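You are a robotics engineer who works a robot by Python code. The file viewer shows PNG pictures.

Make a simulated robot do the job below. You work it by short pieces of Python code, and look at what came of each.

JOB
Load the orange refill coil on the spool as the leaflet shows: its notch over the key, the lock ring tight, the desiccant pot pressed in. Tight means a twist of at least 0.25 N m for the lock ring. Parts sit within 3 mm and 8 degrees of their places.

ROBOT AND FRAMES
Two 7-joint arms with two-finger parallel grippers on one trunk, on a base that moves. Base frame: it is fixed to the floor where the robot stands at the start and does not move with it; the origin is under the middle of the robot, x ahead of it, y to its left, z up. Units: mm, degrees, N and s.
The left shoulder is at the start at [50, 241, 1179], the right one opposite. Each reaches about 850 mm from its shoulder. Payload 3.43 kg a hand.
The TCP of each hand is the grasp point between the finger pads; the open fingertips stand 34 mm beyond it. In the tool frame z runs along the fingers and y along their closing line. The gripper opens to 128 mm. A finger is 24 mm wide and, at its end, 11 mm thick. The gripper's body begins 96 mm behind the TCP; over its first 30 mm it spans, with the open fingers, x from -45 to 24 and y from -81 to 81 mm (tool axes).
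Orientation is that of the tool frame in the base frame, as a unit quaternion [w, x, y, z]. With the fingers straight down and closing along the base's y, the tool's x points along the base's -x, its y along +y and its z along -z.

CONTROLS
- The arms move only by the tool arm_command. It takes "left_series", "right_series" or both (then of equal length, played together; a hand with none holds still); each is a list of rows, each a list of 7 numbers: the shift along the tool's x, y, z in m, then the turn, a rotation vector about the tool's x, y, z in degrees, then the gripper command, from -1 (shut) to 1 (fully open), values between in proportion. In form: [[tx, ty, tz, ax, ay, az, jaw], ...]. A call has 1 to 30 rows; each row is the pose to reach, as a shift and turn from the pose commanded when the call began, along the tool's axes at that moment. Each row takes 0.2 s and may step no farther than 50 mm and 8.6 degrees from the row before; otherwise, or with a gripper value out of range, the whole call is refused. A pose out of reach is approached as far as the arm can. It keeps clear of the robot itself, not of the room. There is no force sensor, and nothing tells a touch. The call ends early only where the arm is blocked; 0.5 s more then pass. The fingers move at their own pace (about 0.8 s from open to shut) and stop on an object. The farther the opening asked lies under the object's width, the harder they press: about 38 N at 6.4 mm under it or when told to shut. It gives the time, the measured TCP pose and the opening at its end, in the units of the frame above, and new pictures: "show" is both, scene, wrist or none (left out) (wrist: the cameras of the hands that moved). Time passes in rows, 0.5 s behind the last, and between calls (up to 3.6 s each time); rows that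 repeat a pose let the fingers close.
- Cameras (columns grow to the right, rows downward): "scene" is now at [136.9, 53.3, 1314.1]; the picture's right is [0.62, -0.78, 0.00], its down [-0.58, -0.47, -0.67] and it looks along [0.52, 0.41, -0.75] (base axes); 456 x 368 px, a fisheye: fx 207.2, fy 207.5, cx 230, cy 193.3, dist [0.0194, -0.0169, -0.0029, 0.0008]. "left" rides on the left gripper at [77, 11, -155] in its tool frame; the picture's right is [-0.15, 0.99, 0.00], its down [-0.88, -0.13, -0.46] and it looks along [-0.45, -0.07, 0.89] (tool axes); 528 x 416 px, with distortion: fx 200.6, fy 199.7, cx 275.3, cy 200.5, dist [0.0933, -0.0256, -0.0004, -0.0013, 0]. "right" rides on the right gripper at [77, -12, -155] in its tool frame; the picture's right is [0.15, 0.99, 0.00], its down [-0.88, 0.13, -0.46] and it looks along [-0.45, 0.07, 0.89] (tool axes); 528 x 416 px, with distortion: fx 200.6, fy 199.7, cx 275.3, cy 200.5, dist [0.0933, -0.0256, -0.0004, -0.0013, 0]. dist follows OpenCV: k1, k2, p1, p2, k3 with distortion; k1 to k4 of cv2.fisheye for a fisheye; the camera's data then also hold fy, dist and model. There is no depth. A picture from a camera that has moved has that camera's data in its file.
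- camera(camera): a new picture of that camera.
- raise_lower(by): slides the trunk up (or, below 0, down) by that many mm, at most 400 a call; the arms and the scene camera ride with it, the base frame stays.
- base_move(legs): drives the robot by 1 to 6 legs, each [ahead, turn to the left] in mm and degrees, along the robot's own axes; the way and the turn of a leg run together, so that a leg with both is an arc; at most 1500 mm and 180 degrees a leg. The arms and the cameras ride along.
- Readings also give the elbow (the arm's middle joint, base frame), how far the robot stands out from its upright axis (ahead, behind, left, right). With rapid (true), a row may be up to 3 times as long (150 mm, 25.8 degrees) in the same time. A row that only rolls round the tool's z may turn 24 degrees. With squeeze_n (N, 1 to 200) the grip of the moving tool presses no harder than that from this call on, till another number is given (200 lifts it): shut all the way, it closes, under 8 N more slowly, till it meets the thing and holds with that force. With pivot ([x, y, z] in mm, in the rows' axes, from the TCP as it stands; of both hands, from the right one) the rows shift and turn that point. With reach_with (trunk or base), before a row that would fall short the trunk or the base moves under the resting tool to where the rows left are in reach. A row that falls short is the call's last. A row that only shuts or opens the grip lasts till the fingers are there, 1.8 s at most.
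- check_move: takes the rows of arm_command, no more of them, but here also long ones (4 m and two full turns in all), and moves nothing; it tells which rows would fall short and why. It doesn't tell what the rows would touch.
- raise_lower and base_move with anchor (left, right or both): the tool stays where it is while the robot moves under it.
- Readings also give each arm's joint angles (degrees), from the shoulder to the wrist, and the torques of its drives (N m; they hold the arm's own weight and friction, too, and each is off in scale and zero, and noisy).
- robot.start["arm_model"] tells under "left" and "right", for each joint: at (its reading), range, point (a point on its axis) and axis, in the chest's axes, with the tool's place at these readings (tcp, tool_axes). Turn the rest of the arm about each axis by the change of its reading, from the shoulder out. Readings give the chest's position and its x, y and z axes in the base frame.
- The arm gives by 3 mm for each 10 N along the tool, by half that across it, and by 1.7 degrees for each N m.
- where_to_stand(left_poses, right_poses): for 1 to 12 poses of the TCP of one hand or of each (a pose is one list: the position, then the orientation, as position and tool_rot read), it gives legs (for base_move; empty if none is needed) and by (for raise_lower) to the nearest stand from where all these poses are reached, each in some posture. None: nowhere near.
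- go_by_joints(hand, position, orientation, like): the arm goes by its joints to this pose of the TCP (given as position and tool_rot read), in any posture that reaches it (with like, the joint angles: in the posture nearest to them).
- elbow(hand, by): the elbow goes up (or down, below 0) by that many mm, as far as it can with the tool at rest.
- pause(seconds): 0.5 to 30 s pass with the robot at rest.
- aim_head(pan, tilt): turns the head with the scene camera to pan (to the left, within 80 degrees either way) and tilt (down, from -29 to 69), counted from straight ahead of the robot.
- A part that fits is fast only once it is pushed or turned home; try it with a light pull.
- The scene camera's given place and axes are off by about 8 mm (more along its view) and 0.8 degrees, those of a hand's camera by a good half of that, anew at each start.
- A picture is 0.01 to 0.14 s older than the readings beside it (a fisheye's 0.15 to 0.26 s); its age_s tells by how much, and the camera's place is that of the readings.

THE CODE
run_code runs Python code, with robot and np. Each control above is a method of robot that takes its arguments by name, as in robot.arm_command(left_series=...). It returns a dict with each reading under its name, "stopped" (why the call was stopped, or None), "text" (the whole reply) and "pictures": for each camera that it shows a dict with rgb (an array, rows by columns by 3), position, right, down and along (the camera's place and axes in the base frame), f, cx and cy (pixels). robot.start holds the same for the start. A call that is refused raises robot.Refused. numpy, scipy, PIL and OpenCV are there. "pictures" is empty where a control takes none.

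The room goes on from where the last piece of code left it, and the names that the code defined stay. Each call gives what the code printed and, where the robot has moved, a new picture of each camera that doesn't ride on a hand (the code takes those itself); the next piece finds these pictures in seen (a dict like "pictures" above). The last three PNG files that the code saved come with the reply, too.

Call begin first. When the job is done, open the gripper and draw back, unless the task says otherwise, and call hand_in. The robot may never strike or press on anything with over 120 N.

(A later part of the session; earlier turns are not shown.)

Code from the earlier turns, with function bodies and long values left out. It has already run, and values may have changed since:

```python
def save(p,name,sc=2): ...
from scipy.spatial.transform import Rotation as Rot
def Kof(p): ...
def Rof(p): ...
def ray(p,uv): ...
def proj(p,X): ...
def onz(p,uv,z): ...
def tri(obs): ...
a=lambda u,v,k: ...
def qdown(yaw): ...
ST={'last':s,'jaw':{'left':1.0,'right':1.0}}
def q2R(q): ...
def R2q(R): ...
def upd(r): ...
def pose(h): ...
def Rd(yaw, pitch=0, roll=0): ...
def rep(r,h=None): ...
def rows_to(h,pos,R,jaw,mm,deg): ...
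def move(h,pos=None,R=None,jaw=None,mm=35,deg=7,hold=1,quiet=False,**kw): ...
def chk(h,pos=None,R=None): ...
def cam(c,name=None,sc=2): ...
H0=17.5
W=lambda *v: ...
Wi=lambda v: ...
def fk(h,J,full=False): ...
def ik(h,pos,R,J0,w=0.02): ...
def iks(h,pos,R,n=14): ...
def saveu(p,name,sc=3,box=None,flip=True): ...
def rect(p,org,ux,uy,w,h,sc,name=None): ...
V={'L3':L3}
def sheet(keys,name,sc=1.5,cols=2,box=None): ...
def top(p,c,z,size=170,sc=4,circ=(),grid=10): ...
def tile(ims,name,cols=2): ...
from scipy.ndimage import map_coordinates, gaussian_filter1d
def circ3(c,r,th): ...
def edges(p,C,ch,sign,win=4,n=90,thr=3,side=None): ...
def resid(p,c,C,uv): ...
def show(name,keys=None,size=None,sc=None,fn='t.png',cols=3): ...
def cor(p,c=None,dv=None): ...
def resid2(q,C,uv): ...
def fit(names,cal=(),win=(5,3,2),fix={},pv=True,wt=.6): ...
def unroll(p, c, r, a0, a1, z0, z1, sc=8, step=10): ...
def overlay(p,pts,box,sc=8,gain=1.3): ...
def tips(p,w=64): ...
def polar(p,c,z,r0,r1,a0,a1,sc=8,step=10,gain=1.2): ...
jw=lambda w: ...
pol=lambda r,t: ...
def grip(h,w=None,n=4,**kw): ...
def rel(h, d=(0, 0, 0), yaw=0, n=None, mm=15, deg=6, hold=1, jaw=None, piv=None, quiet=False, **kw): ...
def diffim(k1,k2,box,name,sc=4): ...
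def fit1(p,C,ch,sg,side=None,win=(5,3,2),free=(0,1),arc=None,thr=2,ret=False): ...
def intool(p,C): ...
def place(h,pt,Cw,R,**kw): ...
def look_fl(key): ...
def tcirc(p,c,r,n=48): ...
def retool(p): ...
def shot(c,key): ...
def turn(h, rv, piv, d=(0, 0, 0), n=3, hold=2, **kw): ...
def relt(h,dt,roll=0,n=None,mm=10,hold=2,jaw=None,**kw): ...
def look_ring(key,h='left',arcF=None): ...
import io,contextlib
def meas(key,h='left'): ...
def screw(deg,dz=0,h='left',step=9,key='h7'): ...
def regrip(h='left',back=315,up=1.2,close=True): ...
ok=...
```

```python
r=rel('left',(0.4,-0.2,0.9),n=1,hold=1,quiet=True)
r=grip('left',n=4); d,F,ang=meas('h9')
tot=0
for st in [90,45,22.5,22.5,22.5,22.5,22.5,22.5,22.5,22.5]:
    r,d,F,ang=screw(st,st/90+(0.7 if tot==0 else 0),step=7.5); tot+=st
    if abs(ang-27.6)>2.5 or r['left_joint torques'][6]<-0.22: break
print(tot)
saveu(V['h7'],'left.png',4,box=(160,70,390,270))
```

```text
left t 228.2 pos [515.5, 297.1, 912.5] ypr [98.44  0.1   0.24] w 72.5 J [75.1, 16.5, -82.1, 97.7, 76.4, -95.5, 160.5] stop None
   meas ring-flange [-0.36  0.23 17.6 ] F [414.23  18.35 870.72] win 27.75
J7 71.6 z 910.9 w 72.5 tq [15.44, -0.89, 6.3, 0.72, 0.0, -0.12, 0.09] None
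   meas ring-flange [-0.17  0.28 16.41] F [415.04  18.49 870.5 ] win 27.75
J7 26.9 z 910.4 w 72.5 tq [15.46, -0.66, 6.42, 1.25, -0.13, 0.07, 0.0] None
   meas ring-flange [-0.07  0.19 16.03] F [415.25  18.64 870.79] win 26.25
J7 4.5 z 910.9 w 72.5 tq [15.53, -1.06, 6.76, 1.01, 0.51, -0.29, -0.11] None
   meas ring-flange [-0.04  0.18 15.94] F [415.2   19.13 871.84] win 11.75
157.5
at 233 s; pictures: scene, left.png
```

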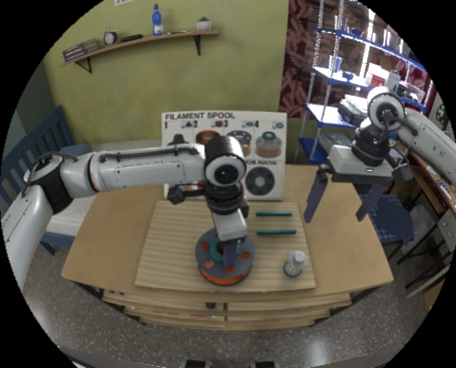

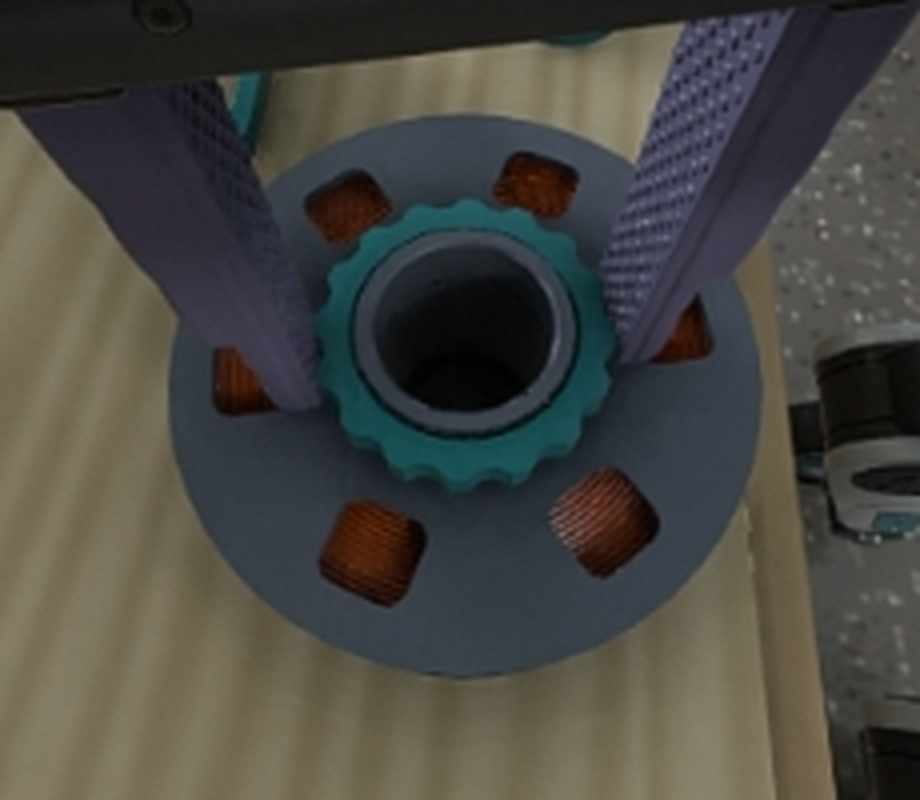

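```python
HC=np.array([415.1,18.5,0])
def holdpose(psi,pitch,rad,z=837):
    R=Rd(H0+psi-180,pitch); corner=W(HC+pol(rad,psi)+[0,0,z+12*np.sin(np.radians(pitch))])
    return corner-R.apply([-12,0,34]),R
J0=ST['last']['right_joint angles']; print(J0)
for psi,pitch in[(210,50),(215,50),(215,55)]:
    P,R=holdpose(psi,pitch,33); print(psi,pitch,Wi(P)); J,e,m=ik('right',P,R,J0); print(J,e,m,Wi(fk('right',J,True)[2][[3,5]]))
    iks('right',P,R,8)
P,R=holdpose(213,50,33); P2=P-R.apply([0,0,90]); print(Wi(P2))
chk('right',P2,R)
```

```text
[91.6, 51.6, -82.0, 109.9, -86.1, 98.3, -121.1]
210 50 [357.29 -14.88 858.85]
[ 105.6   -10.61 -147.    132.57 -164.     75.3   -32.74] 14.60515774010338 2.842170943040401e-14 [[ 345.86 -174.66 1266.4 ]
 [ 198.02  -83.78 1020.84]]
  m 11 [ -8.  17. -45. 133. -10. -68.  20.] [  19. -319.  901.]
  m 11 [-24.  -2. -32. 133.  -9. -63.  -7.] [ -58. -221.  911.]
  m 11 [ -7.  18. -47. 133. -10. -68.  22.] [  27. -326.  903.]
215 50 [360.41 -19.79 858.85]
[  -5.08   23.24  -35.95  132.81 -164.     64.28 -172.  ] 24.93175505562021 2.842170943040401e-14 [[  40.13 -353.82  911.25]
 [ 239.28 -153.24 1013.83]]
  m 10 [ -4.  23. -46. 134.  -2. -66.  20.] [  45. -353.  911.]
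  m 10 [-22.  -0. -28. 134.  -0. -65. -14.] [ -49. -230.  907.]
  m 10 [ -4.  23. -45. 134.  -2. -66.  19.] [  42. -350.  910.]
215 55 [359.62 -20.35 856.5 ]
[  -8.16   26.29  -35.67  132.03 -164.     54.45 -172.  ] 27.214533608372623 2.842170943040401e-14 [[  25.52 -369.08  918.47]
 [ 230.64 -163.35  996.02]]
  m 11 [ -9.  24. -44. 133.  -5. -56.  19.] [  19. -357.  914.]
  m 11 [-12.  21. -41. 133.  -4. -56.  14.] [   4. -343.  911.]
  m 11 [-23.   6. -29. 133.   1. -55. -10.] [ -56. -263.  910.]
  m 11 [ 43.  41. -98. 133. -14. -65.  74.] [ 217. -430. 1019.]
[301.29 -55.41 916.71]
right hand would fall short: row 3, 4, 5 (row 3: joint 4 at its end (1 is at the shoulder); short by 17.0 mm and 4.0 degrees; the last pose is in reach with the trunk moved by -350.0 mm; with reach_with the robot looks for a place from which the rows are in reach)
at 233 s; pictures: scene
```

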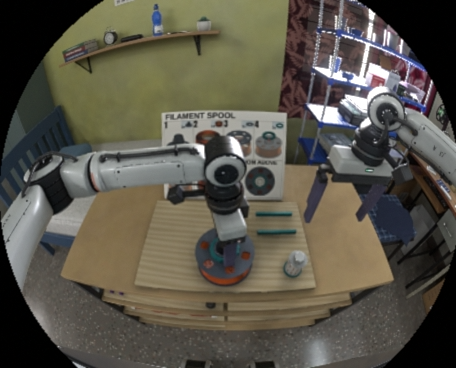

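```python
def holdpose(psi,pitch,rad,z=837):
    R=Rd(H0+psi-180,pitch)*Rot.from_euler('z',180,degrees=True); corner=W(HC+pol(rad,psi)+[0,0,z+12*np.sin(np.radians(pitch))])
    return corner-R.apply([12,0,34]),R
for psi,pitch in[(305,50),(310,50),(300,45)]:
    for rad in(33,100):
        P,R=holdpose(psi,pitch,rad); J,e,m=ik('right',P,R,[85,30,-85,90,-60,90,-40]); print(psi,pitch,Wi(P),J,'%.1f %.0f'%(e,m),Wi(fk('right',J,True)[2][[3,5]]).ravel())
# pot position and size
for k,uv in(('a0',a(192,230,1.6)),): pass
obs=[(cor(V['a0']),a(190,231,1.6)),(cor(V['a3']),a(1520-844,705-464,1.6)),(cor(V['p0']),a(407,205,1.5)),(cor(V['b0']),a(145,577-435,1.5))]
X,e=tri(obs); print('pot knob top',Wi(X),e); PK=Wi(X)
tile([top(cor(V[k]),PK,PK[2],80,5,circ=[14]) for k in('a0','a3','p0','b0','g5','c7')],'t.png',3)
```

```text
305 50 [453.39 -36.19 858.85] [ 63.84  23.51 -78.94  61.4  -60.38  80.88 -96.97] 0.0 34 [ 313.55 -348.19 1075.77  557.07 -184.28 1010.56]
305 50 [491.82 -91.07 858.85] [  66.42   21.62  -78.57   45.54  -58.74   89.72 -107.52] 0.0 25 [ 322.02 -338.52 1086.54  595.47 -239.17 1010.58]
310 50 [458.01 -32.64 858.85] [  65.41   18.65  -79.65   53.65  -60.24   86.14 -102.39] 0.0 29 [ 324.01 -323.03 1079.52  574.19 -171.14 1010.57]
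310 50 [501.08 -83.97 858.85] [  68.91   12.95  -80.31   30.72  -59.17   96.29 -115.84] 0.1 19 [ 336.97 -292.8  1093.97  617.18 -222.47 1010.61]
300 45 [447.86 -38.25 861.04] [ 64.88  28.62 -80.91  72.67 -64.34  73.44 -86.97] 0.0 42 [ 305.95 -373.66 1084.44  531.3  -182.77 1027.92]
300 45 [481.36 -96.27 861.04] [ 66.18  29.87 -79.66  62.07 -61.68  80.75 -96.56] 0.0 34 [ 305.97 -379.87 1091.87  564.79 -240.79 1027.92]
pot knob top [ 387.69 -166.98  880.37] [2.43 1.12 0.71 1.95]
at 233 s; pictures: t.png
```

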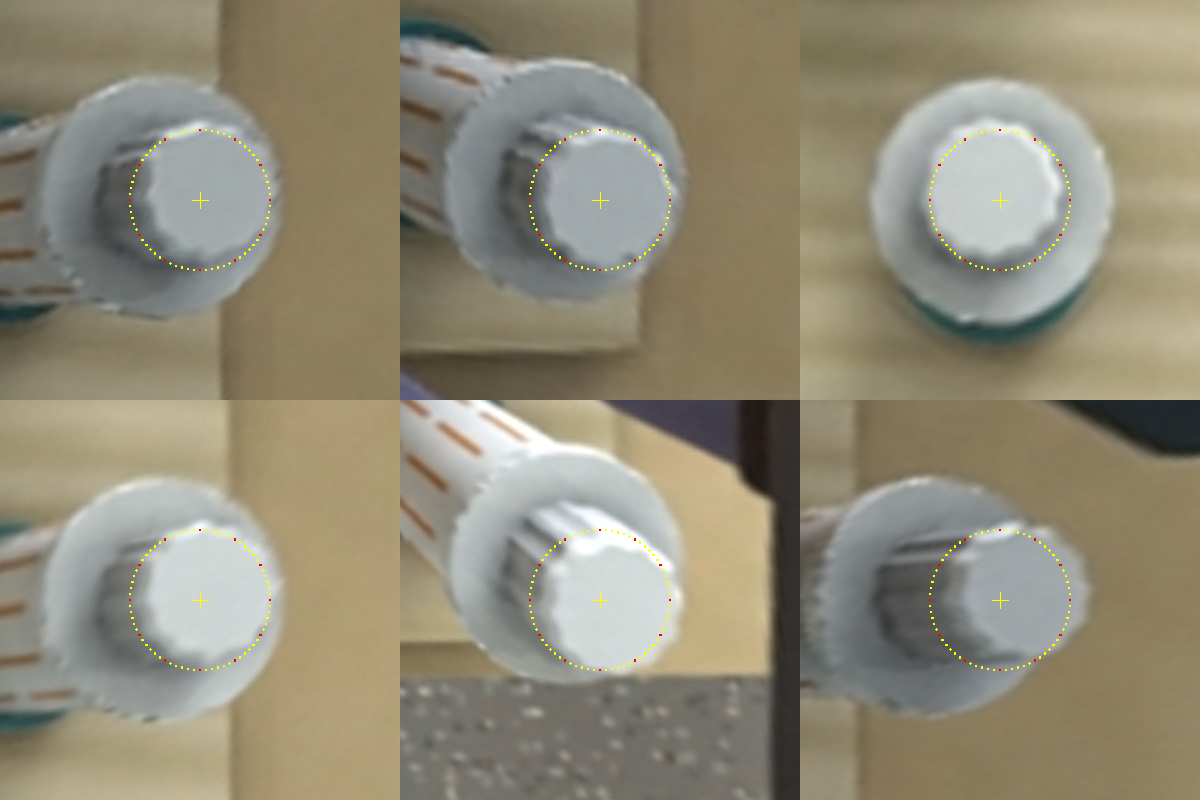

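```python
P,R=holdpose(305,55,33); P2=P-R.apply([0,0,110]); print(Wi(P2))
move('right',W(490,-150,1000),Rd(H0-55,-20),quiet=True)
move('right',P2,R,mm=25,deg=5)
move('right',P-R.apply([0,0,45]),R,mm=12,hold=2)
p=shot('right','k0'); saveu(p,'right.png',2.5,box=(0,0,528,290),flip=False); saveu(p,'crop.png',7,box=(200,50,360,170),flip=False)
print(ST['last']['left_joint torques'])
save(cam('scene'),'scene.png',3)
```

```text
[ 505.63 -110.8   919.6 ]
right t 237.5 pos [638.5, 198.6, 921.2] ypr [-37.14 -55.04   0.1 ] w 127.8 J [70.1, 21.5, -73.6, 40.0, -56.4, 99.6, -107.7] stop None
right t 239.2 pos [597.9, 234.2, 883.2] ypr [-37.48 -54.87   0.01] w 127.8 J [64.4, 22.3, -74.2, 51.1, -57.7, 90.1, -102.8] stop None
[14.27, -1.03, 6.58, 1.18, 0.48, 0.14, 0.11]
at 239 s; pictures: scene, right.png, crop.png, scene.png
```

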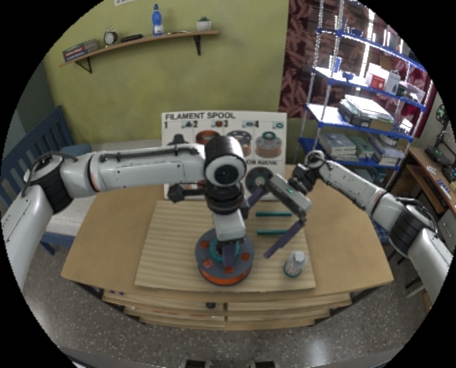

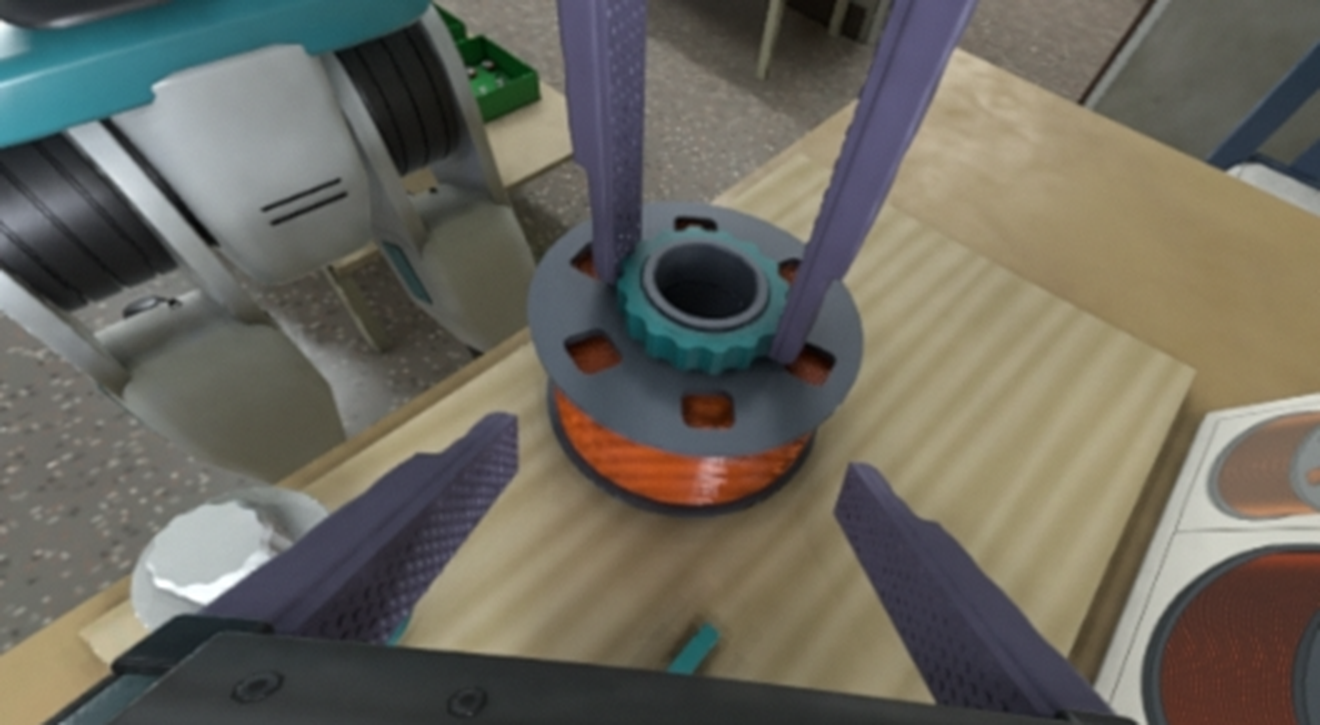

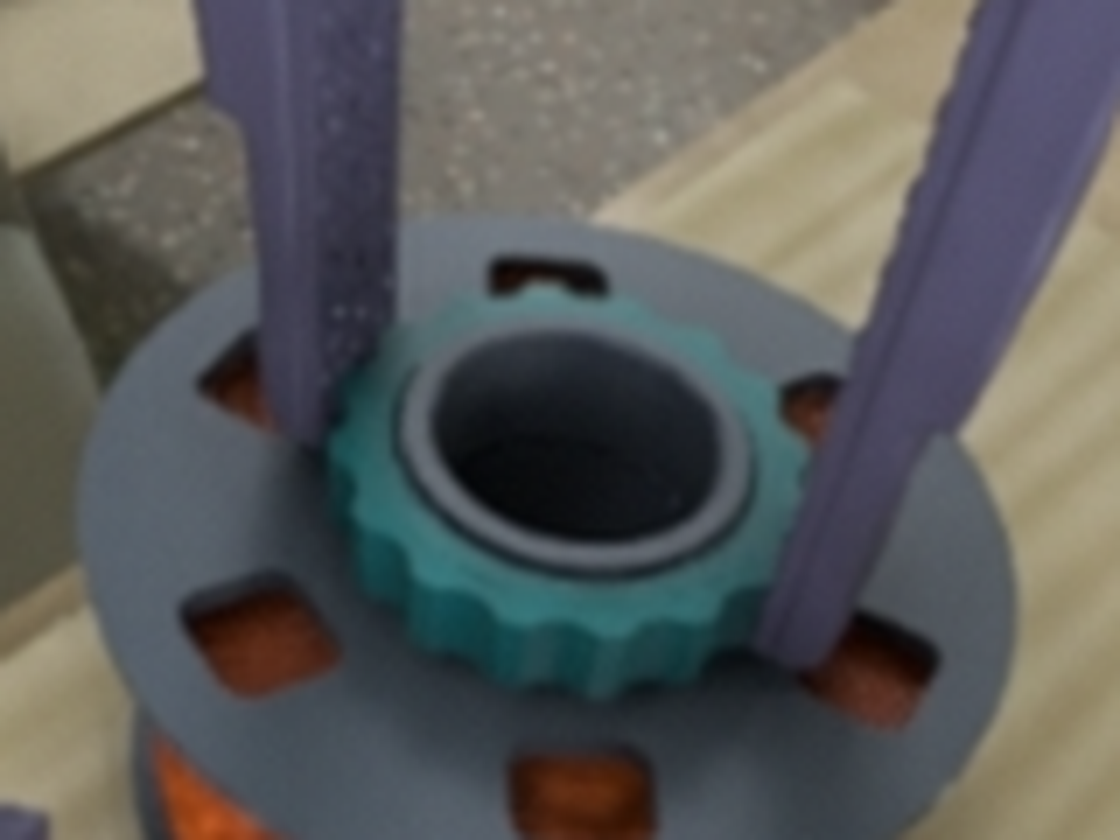

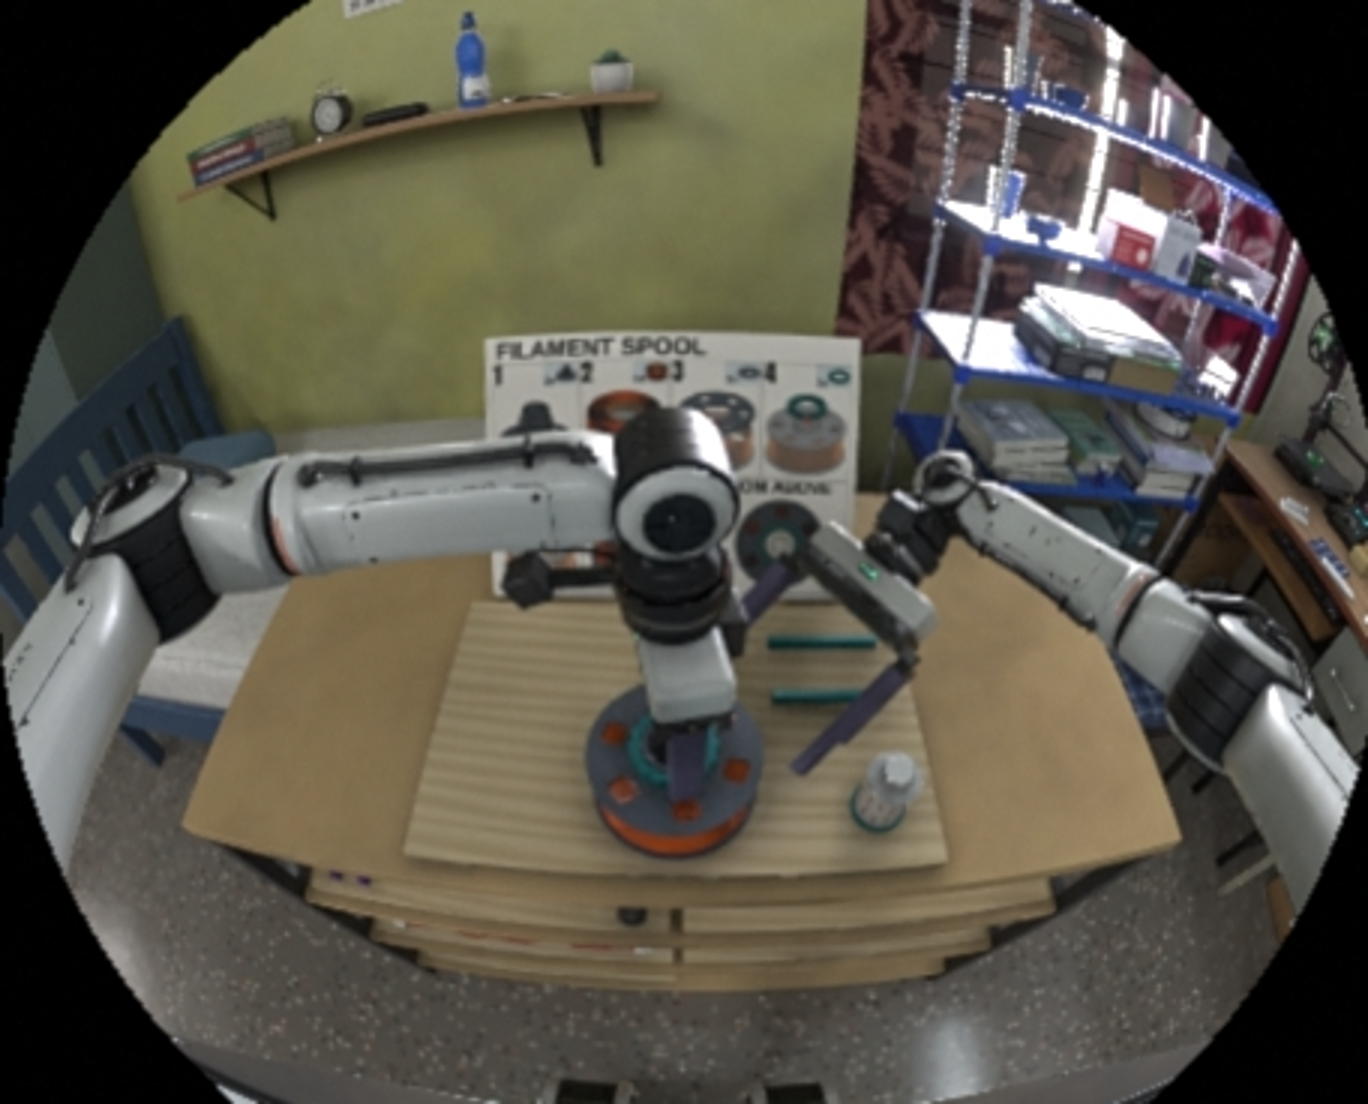

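```python
F=fit1(p,[HC[0],HC[1],871,75.2],'rb',1,arc=[(70,170)],win=(4,3,2),free=(0,1)); 
N=fit1(p,[HC[0],HC[1],887,21.9],'lum',1,win=(4,3,2)); 
print(intool(p,N),intool(p,[N[0],N[1],846.8]))
t=intool(p,[N[0],N[1],846.8])
r=relt('right',(0,t[1],45),mm=9)
p=shot('right','k1'); N=fit1(p,[HC[0],HC[1],887,21.9],'lum',1,win=(4,3,2)); 
for sy in(-64,64): print('corner',Wi(p['tcp']+p['Rt'].apply([12,sy,34]))-[N[0],N[1],0], np.linalg.norm((Wi(p['tcp']+p['Rt'].apply([12,sy,34]))-N[:3])[:2]))
saveu(p,'right.png',2.5,box=(0,0,528,290),flip=False)
```

```text
fit [416.71  18.94 871.    75.2 ] 22 med 0.14
fit [416.1  19.4 887.   21.9] 120 med 0.21
[65.19  0.03 82.53] [ 32.32  -0.06 105.68]
right t 241.0 pos [568.2, 255.9, 855.6] ypr [-37.51 -54.96  -0.04] w 127.8 J [62.0, 21.6, -77.1, 55.3, -57.3, 83.9, -101.6] stop None
   W [454.76 -36.54 855.6 ] tq [14.85, 0.8, 5.31, 2.33, 0.84, 0.08, 0.0]
fit [415.08  20.76 887.    21.9 ] 107 med 0.20
corner [-32.47 -65.98 846.73] 73.54126308414969
corner [ 72.3    7.55 846.71] 72.69075153891026
at 241 s; pictures: scene, right.png
```

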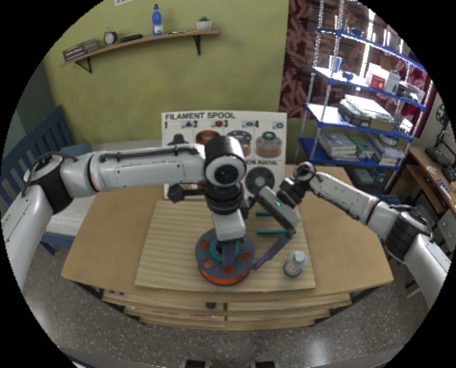

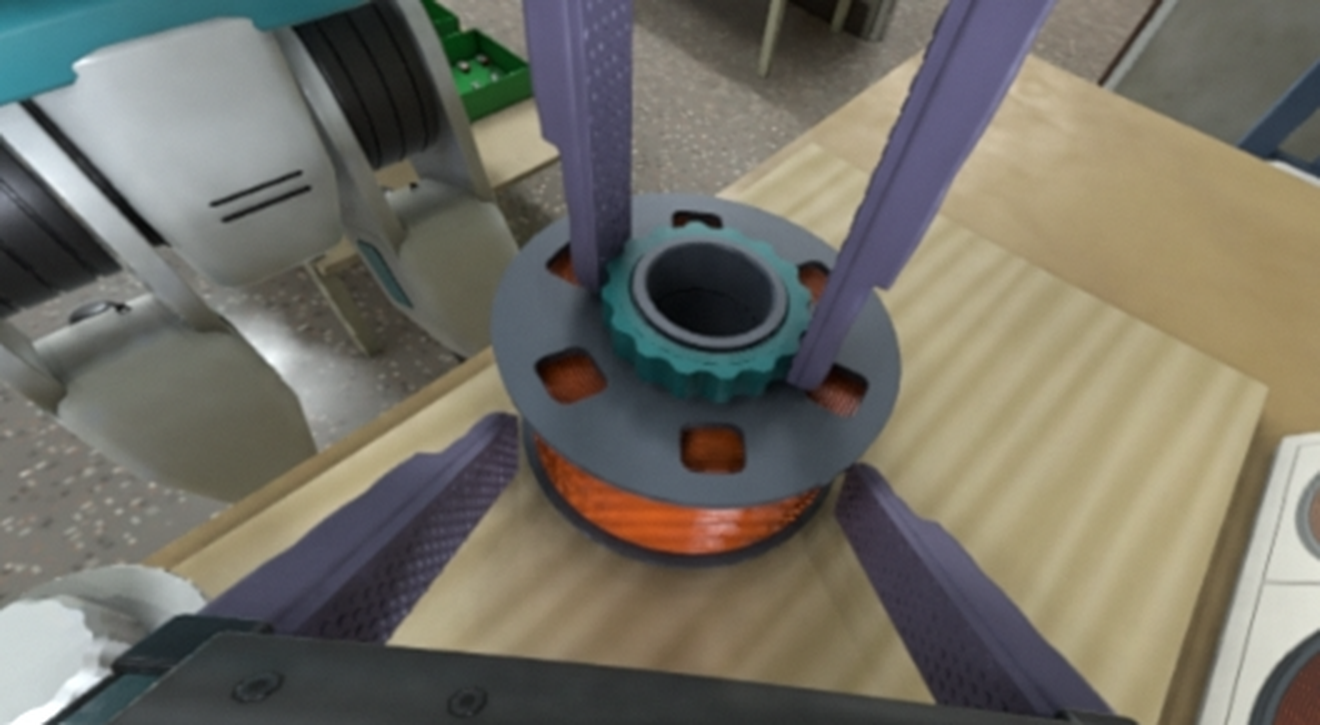

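```python
r=rel('right',-pol(3.2,305),n=1,hold=1)
r=grip('right',n=5,squeeze_n=25); print(r['right_joint torques'],r['left_joint torques'])
r=upd(robot.pause(seconds=1)); rep(r); print(r['right_joint torques'],r['left_joint torques'])
p=shot('right','k2'); saveu(p,'right.png',2.5,box=(0,0,528,290),flip=False)
d,F,ang=meas('h10')
```

```text
right t 241.7 pos [565.9, 258.6, 854.5] ypr [-37.56 -54.88   0.09] w 127.8 J [61.9, 21.4, -77.2, 55.5, -57.4, 83.5, -101.3] stop None
   W [453.38 -33.27 854.5 ] tq [15.02, -0.14, 5.3, 1.93, 0.87, 0.13, -0.08]
right t 243.3 pos [567.6, 256.6, 856.8] ypr [-37.83 -54.52   0.2 ] w 121.2 J [61.9, 21.9, -77.1, 56.1, -57.6, 83.2, -101.0] stop None
[14.67, -2.26, 5.22, 3.28, 1.39, -0.05, -0.03] [14.9, -2.01, 6.96, 0.94, 0.24, 0.94, 0.04]
left t 244.3 pos [514.2, 296.3, 910.9] ypr [-59.08  -0.27   0.24] w 72.5 J [81.6, 17.0, -90.3, 97.8, 81.5, -88.7, 4.4] stop None
right t 244.3 pos [567.6, 256.6, 856.8] ypr [-37.83 -54.52   0.2 ] w 121.2 J [61.9, 21.9, -77.1, 56.1, -57.6, 83.2, -101.0] stop None
[14.7, -2.25, 5.34, 3.19, 1.39, -0.03, -0.03] [15.13, -2.01, 7.04, 1.2, 0.18, 0.89, 0.01]
   meas ring-flange [-0.05  0.15 15.87] F [415.02  19.36 871.91] win 11.75
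at 244 s; pictures: scene, right.png
```

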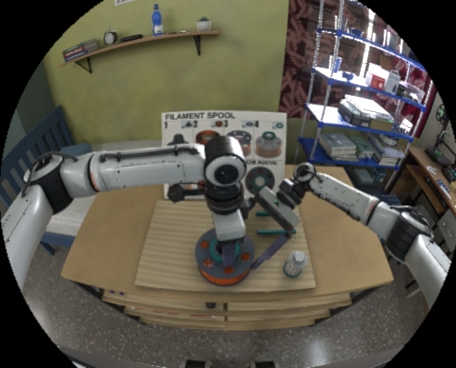

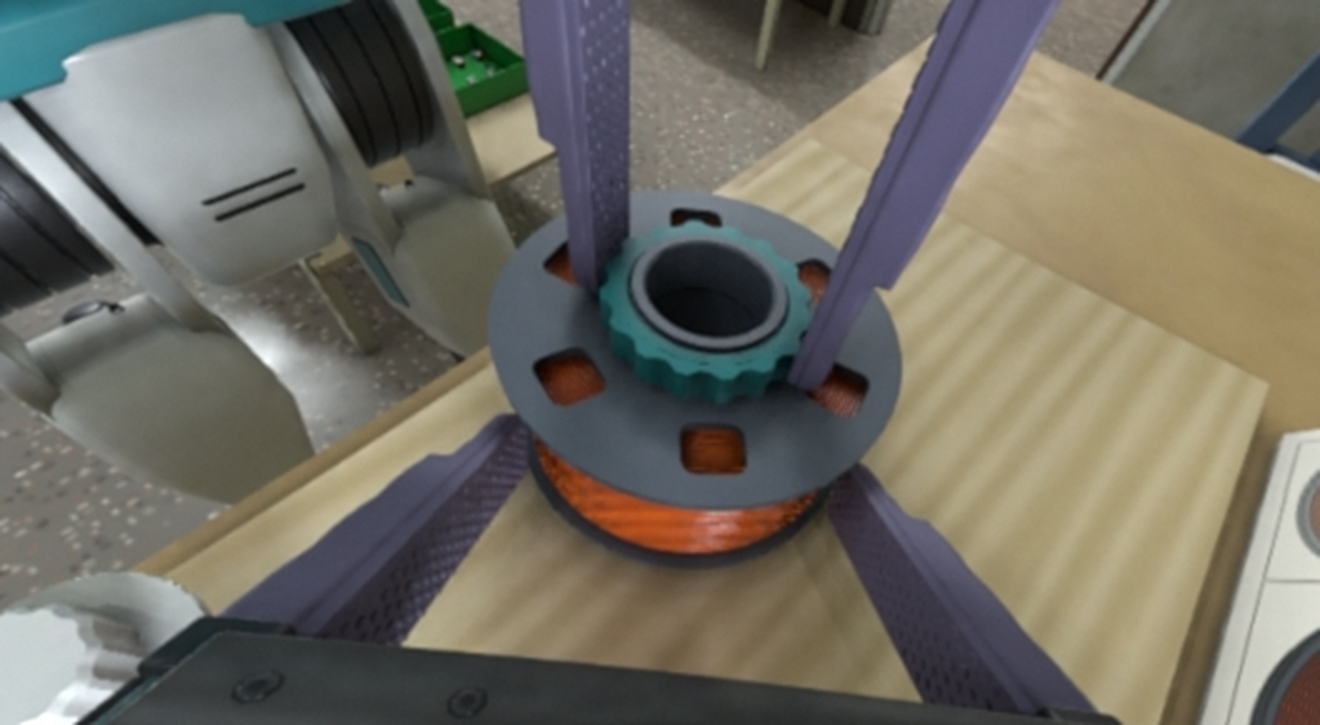

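```python
def tq7(h='left',n=4):
    v=[]
    for i in range(n):
        r=upd(robot.pause(seconds=0.5)); v.append(r[h+'_joint torques'][6])
    return np.array(v)
b=tq7(); print('base',b,b.mean())
for i in range(6):
    r,d,F,ang=screw(5,0.03,step=2.5,key='h11'); t=np.r_[r['left_joint torques'][6],tq7(n=2)]
    print('  J7 torque',t,'%.2f'%t.mean(),'right w',ST['last']['right_grip_width'])
    if t.mean()<-0.38 or abs(ang-11.75)>8: break
p=shot('right','k3'); saveu(p,'right.png',2.5,box=(0,0,528,290),flip=False)
```

```text
base [0.04 0.04 0.08 0.09] 0.0625
J7 0.5 z 910.8 w 72.5 tq [15.11, -2.45, 7.51, 1.76, 0.08, 1.57, -0.37] None
   meas ring-flange [-0.05  0.15 15.98] F [415.49  19.78 870.96] win 9.75
  J7 torque [-0.37 -0.33 -0.38] -0.36 right w 120.4
J7 -4.4 z 910.8 w 72.5 tq [14.35, -2.2, 8.07, 0.9, 0.43, 1.89, -0.58] None
   meas ring-flange [-0.01  0.14 16.03] F [414.82  19.24 870.92] win 6.75
  J7 torque [-0.58 -0.5  -0.45] -0.51 right w 119.0
at 250 s; pictures: scene, right.png
```

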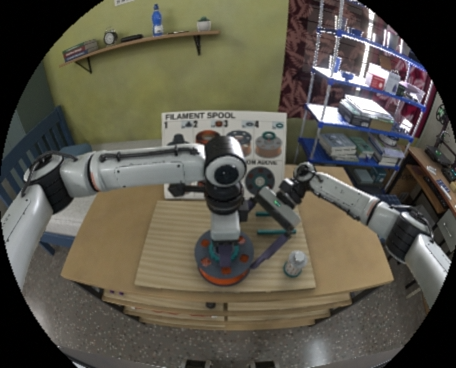

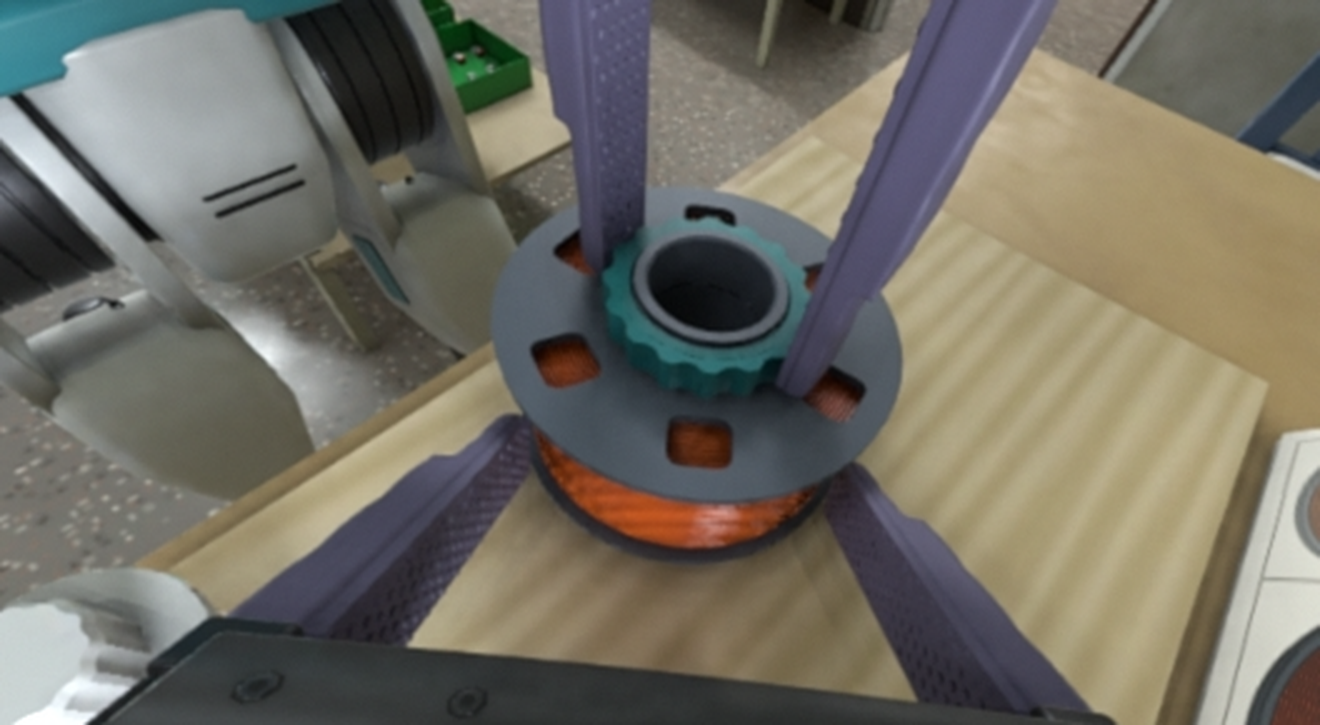

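```python
t=tq7(n=2); print(t)
r=grip('left',90,n=4); print(r['left_joint torques']); d,F,ang=meas('h12')
r=grip('right',128,n=4,squeeze_n=200)
r=relt('right',(0,0,-110),mm=20,hold=0)
r=rel('left',(0,0,50),mm=20,hold=1,jaw=1.0)
d,F,ang=meas('h13')
saveu(V['h13'],'left.png',4,box=(160,60,390,260))
diffim('h10','h11',(200,100,350,240),'d.png',6)
```

```text
[-0.39 -0.32]
left t 253.2 pos [514.5, 296.2, 908.0] ypr [-69.06  -0.35  -0.1 ] w 90.5 J [81.7, 16.8, -90.6, 97.7, 81.7, -88.5, -5.5] stop None
[17.1, -0.64, 8.37, 0.26, -0.41, 0.26, 0.1]
   meas ring-flange [-5.96  4.49 15.79] F [419.97  13.95 869.27] win 41.75
right t 255.5 pos [565.8, 258.7, 856.6] ypr [-37.16 -55.04   0.38] w 128.1 J [61.8, 21.3, -77.0, 55.5, -57.5, 83.6, -101.6] stop None
right t 257.2 pos [638.5, 205.2, 918.9] ypr [-37.16 -55.04   0.38] w 128.1 J [70.3, 21.4, -74.6, 40.3, -55.5, 98.7, -107.5] stop None
   W [ 506.56 -106.03  918.9 ] tq [17.08, 0.32, 4.22, 1.43, 0.77, 0.35, -0.09]
left t 258.1 pos [514.9, 296.3, 959.6] ypr [-68.97  -0.25  -0.04] w 127.4 J [86.3, 16.9, -87.1, 98.6, 86.6, -92.6, -4.8] stop None
   W [416.08  18.02 959.6 ] tq [16.72, -0.99, 7.87, 0.8, 0.05, 0.0, 0.15]
   meas ring-flange [ 0.58  1.93 56.41] F [415.44  14.87 878.62] win 48.25
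at 258 s; pictures: scene, left.png, d.png
```

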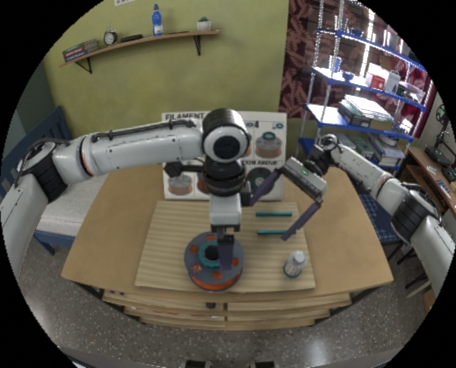

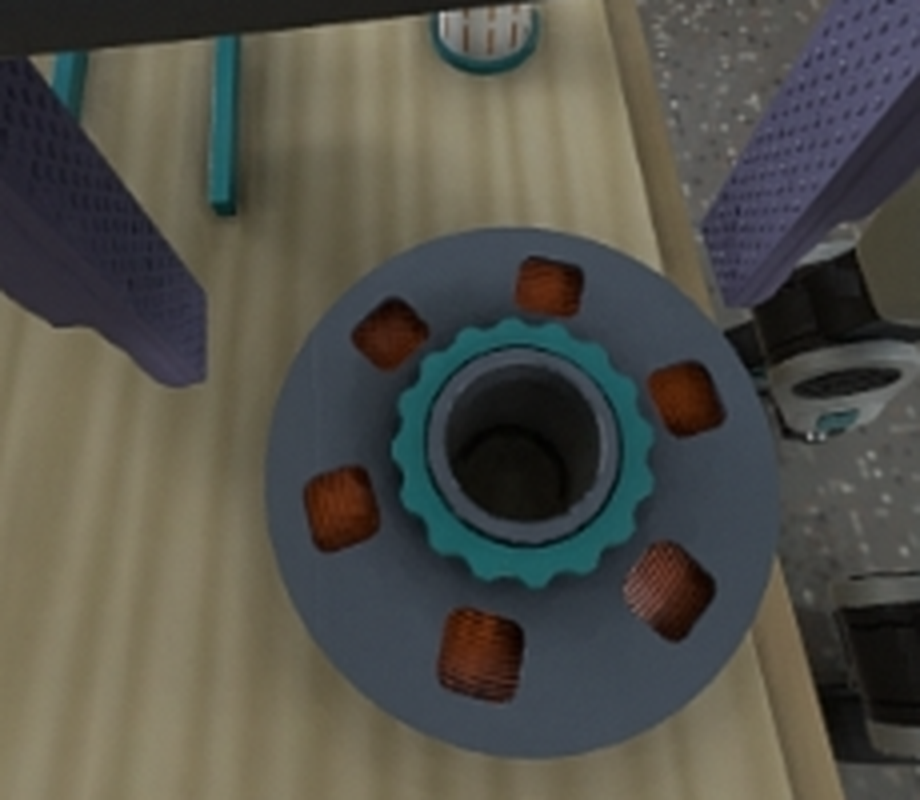

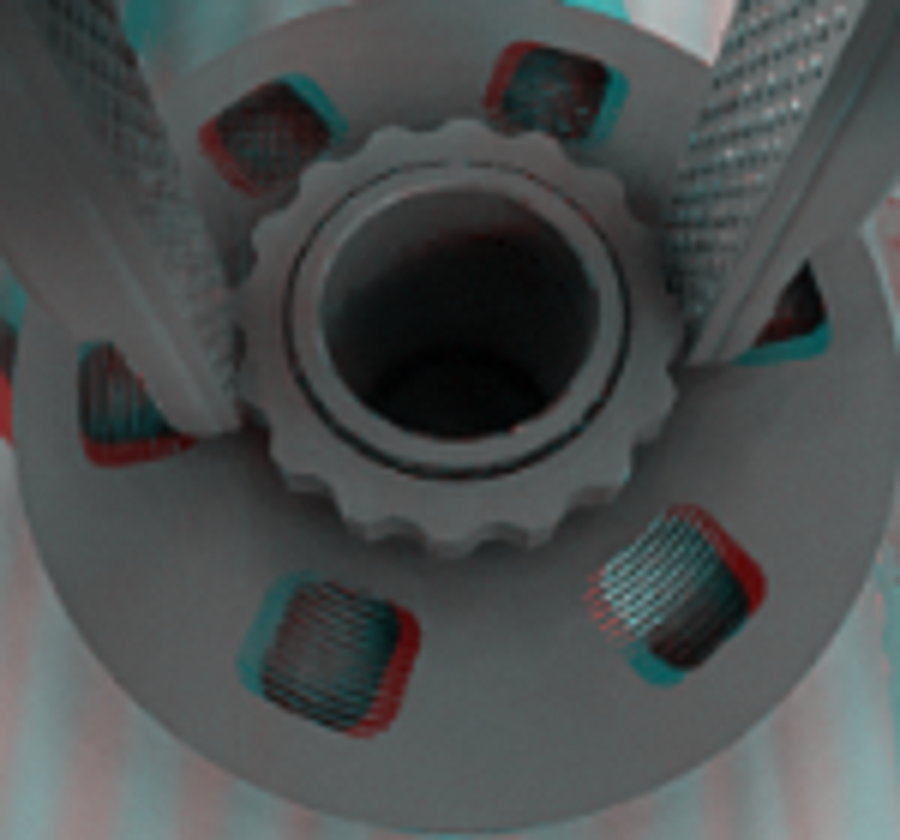

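```python
p=V['h13']; c=Wi(onz(cor(p),(390-525/4,260-447/4),887)); print(c)
N=fit1(p,[c[0],c[1],887,21.9],'lum',1); F=fit1(p,[N[0],N[1],871,75.2],'rb',1,win=(4,2))
def angles(p,F,zr=14.9):
    q=cor(p); cw=Wi(p['position']); ca=np.degrees(np.arctan2(cw[1]-F[1],cw[0]-F[0])); a_=p['rgb'].astype(float)
    out=[]
    for img,r_,z,m,half,span in((np.clip(a_[...,0]-a_[...,2],0,10),54,F[2],6,0,60),):
        t=np.arange(0,360,.25); uv=proj(q,circ3([F[0],F[1],z],r_+0*t,np.radians(t))); v=map_coordinates(img,[uv[:,1],uv[:,0]],order=1)>5
        e=np.flatnonzero(v!=np.roll(v,1)); cs=[]
        for i in range(len(e)):
            s0,s1=e[i],e[(i+1)%len(e)]; w=((s1-s0)%len(t))*.25
            if v[s0] and 17<w<25: cs.append((s0*.25+w/2)%360)
        out.append(np.array(cs))
    t=np.arange(ca+180-56.25,ca+180+56.25,.25); img=a_[...,1]-a_[...,0]
    uv=proj(q,circ3([F[0],F[1],F[2]+zr],35.5+0*t,np.radians(t))); v=map_coordinates(img,[uv[:,1],uv[:,0]],order=3); v-=v.mean()
    ph=np.degrees(np.angle(np.sum(v*np.exp(16j*np.radians(t)))))/16%22.5
    print('windows',out[0],'mod60',out[0]%60,'ridge',round(ph,1)); return out[0],ph
angles(p,F)
with contextlib.redirect_stdout(io.StringIO()):
    Fs={k:fit1(V[k],[415,19,871,75.2],'rb',1,arc=[(30,170),(260,300)],free=(0,1,2)) for k in('h10','h11')}
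for k in Fs: angles(V[k],Fs[k])
tile([top(cor(V['h11']),Fs['h11'],Fs['h11'][2],170,4),top(cor(p),F,F[2],170,4),top(cor(V['h11']),Fs['h11'],Fs['h11'][2]+14.9,170,4),top(cor(p),F,F[2]+14.9,170,4)],'t.png')
saveu(V['h12'],'left.png',3,box=(130,40,420,280))
```

```text
[402.11  46.6  887.  ]
fit [401.95  45.14 887.    21.9 ] 120 med 0.19
fit [402.1   44.32 871.    75.2 ] 120 med 0.41
windows [ 12.75  71.62 131.62 191.88 252.75 313.25] mod60 [12.75 11.62 11.62 11.88 12.75 13.25] ridge 20.4
windows [ 72.   132.   251.75 312.88] mod60 [12.   12.   11.75 12.88] ridge 2.0
windows [ 66.88 127.   246.88 308.  ] mod60 [6.88 7.   6.88 8.  ] ridge 15.5
at 258 s; pictures: t.png, left.png
```

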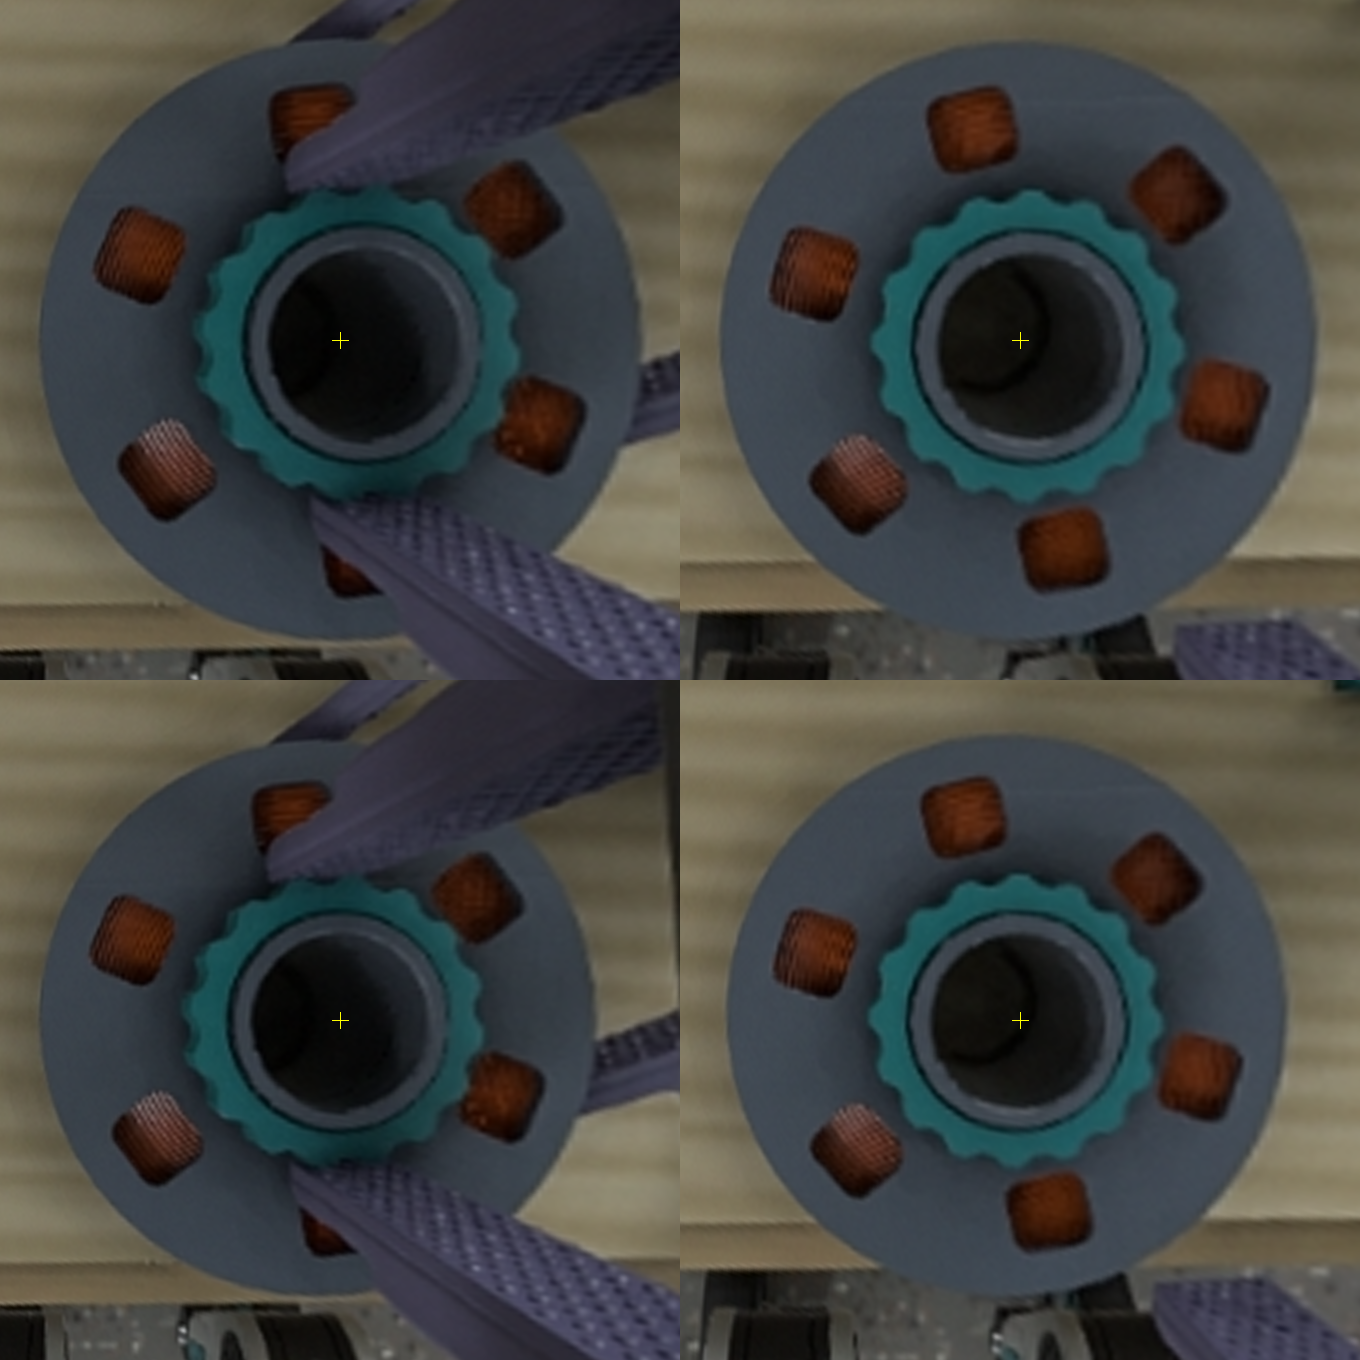

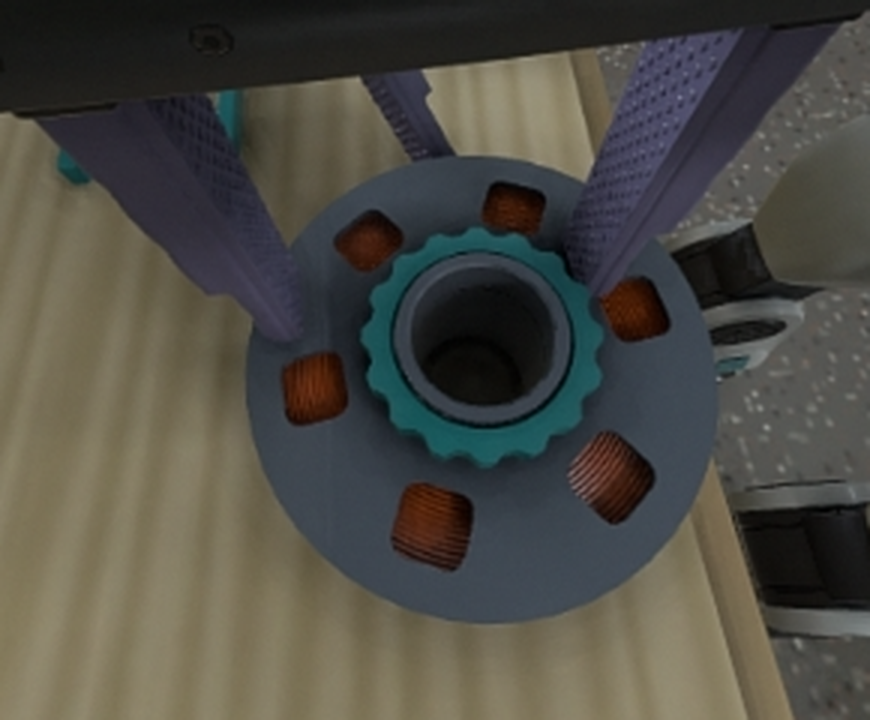

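```python
HC=np.array([402.0,44.8,0])
move('left',W(HC+[0,0,935]),Rd(H0-80.85),jaw=jw(92),mm=20,hold=2)
d,F,ang=meas('h14')
r=rel('left',(-d[0],-d[1],15.5-d[2]),mm=8,hold=2)
d,F,ang=meas('h15')
assert abs(d[0])<1.5 and abs(d[1])<1.5 and 13<d[2]<18
r=grip('left',n=5); print(r['left_joint torques'])
r=rel('left',(0,0,1.5),n=1,hold=1)
r=rel('left',(417-F[0],19-F[1],0),mm=4,hold=1)
HC=np.array([417.0,19,0])
r=rel('left',(-0.4,0.7,-1.5),n=1,hold=1)
r=grip('left',92,n=4)
d,F,ang=meas('h16'); angles(V['h16'],F)
saveu(V['h16'],'left.png',3,box=(130,40,420,280))
```

```text
left t 259.3 pos [493.0, 316.0, 935.5] ypr [-63.34   0.16  -0.04] w 91.6 J [83.5, 22.6, -88.5, 105.2, 83.8, -90.5, 1.8] stop None
   meas ring-flange [-0.52 -0.91 41.19] F [400.6   45.82 870.06] win 12.25
left t 260.5 pos [492.8, 317.4, 908.4] ypr [-63.34   0.1    0.06] w 91.6 J [80.8, 22.7, -90.3, 104.5, 80.7, -88.2, 1.2] stop None
   W [401.34  44.79 908.4 ] tq [15.96, -1.32, 7.74, 1.29, 0.0, 0.14, 0.14]
   meas ring-flange [ 0.12  0.59 14.05] F [401.82  44.46 870.  ] win 11.75
left t 262.3 pos [492.7, 317.2, 908.4] ypr [-63.34   0.1    0.06] w 72.2 J [80.8, 22.7, -90.3, 104.5, 80.7, -88.2, 1.2] stop None
[16.03, -0.57, 7.7, 1.41, 0.03, 0.13, 0.16]
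left t 263.3 pos [494.1, 319.0, 908.4] ypr [-63.34   0.1    0.06] w 72.2 J [80.8, 22.7, -90.3, 104.3, 80.7, -88.3, 1.1] stop None
   W [403.06  45.92 908.4 ] tq [18.46, -0.42, 9.98, 1.44, 0.07, 0.01, 0.07]
left t 265.5 pos [517.5, 298.3, 908.7] ypr [-63.34   0.16  -0.04] w 72.2 J [81.8, 17.5, -90.9, 97.7, 81.7, -87.6, -0.3] stop None
   W [419.16  19.14 908.7 ] tq [19.01, -0.51, 9.84, 1.37, 0.05, 0.07, 0.0]
left t 265.9 pos [516.4, 300.2, 908.5] ypr [-63.34   0.1    0.06] w 72.2 J [81.8, 17.6, -90.9, 97.7, 81.7, -87.6, -0.4] stop None
   W [418.68  21.29 908.5 ] tq [18.73, -0.49, 8.86, 1.32, -0.16, -0.1, 0.24]
left t 268.1 pos [516.0, 300.3, 908.4] ypr [-63.34   0.1    0.06] w 92.5 J [81.8, 17.6, -90.9, 97.8, 81.7, -87.6, -0.3] stop None
   meas ring-flange [-0.01  0.47 13.97] F [417.9   20.42 870.42] win 11.75
windows [ 72.12 131.88 251.88 313.  ] mod60 [12.12 11.88 11.88 13.  ] ridge 20.4
at 268 s; pictures: scene, left.png
```

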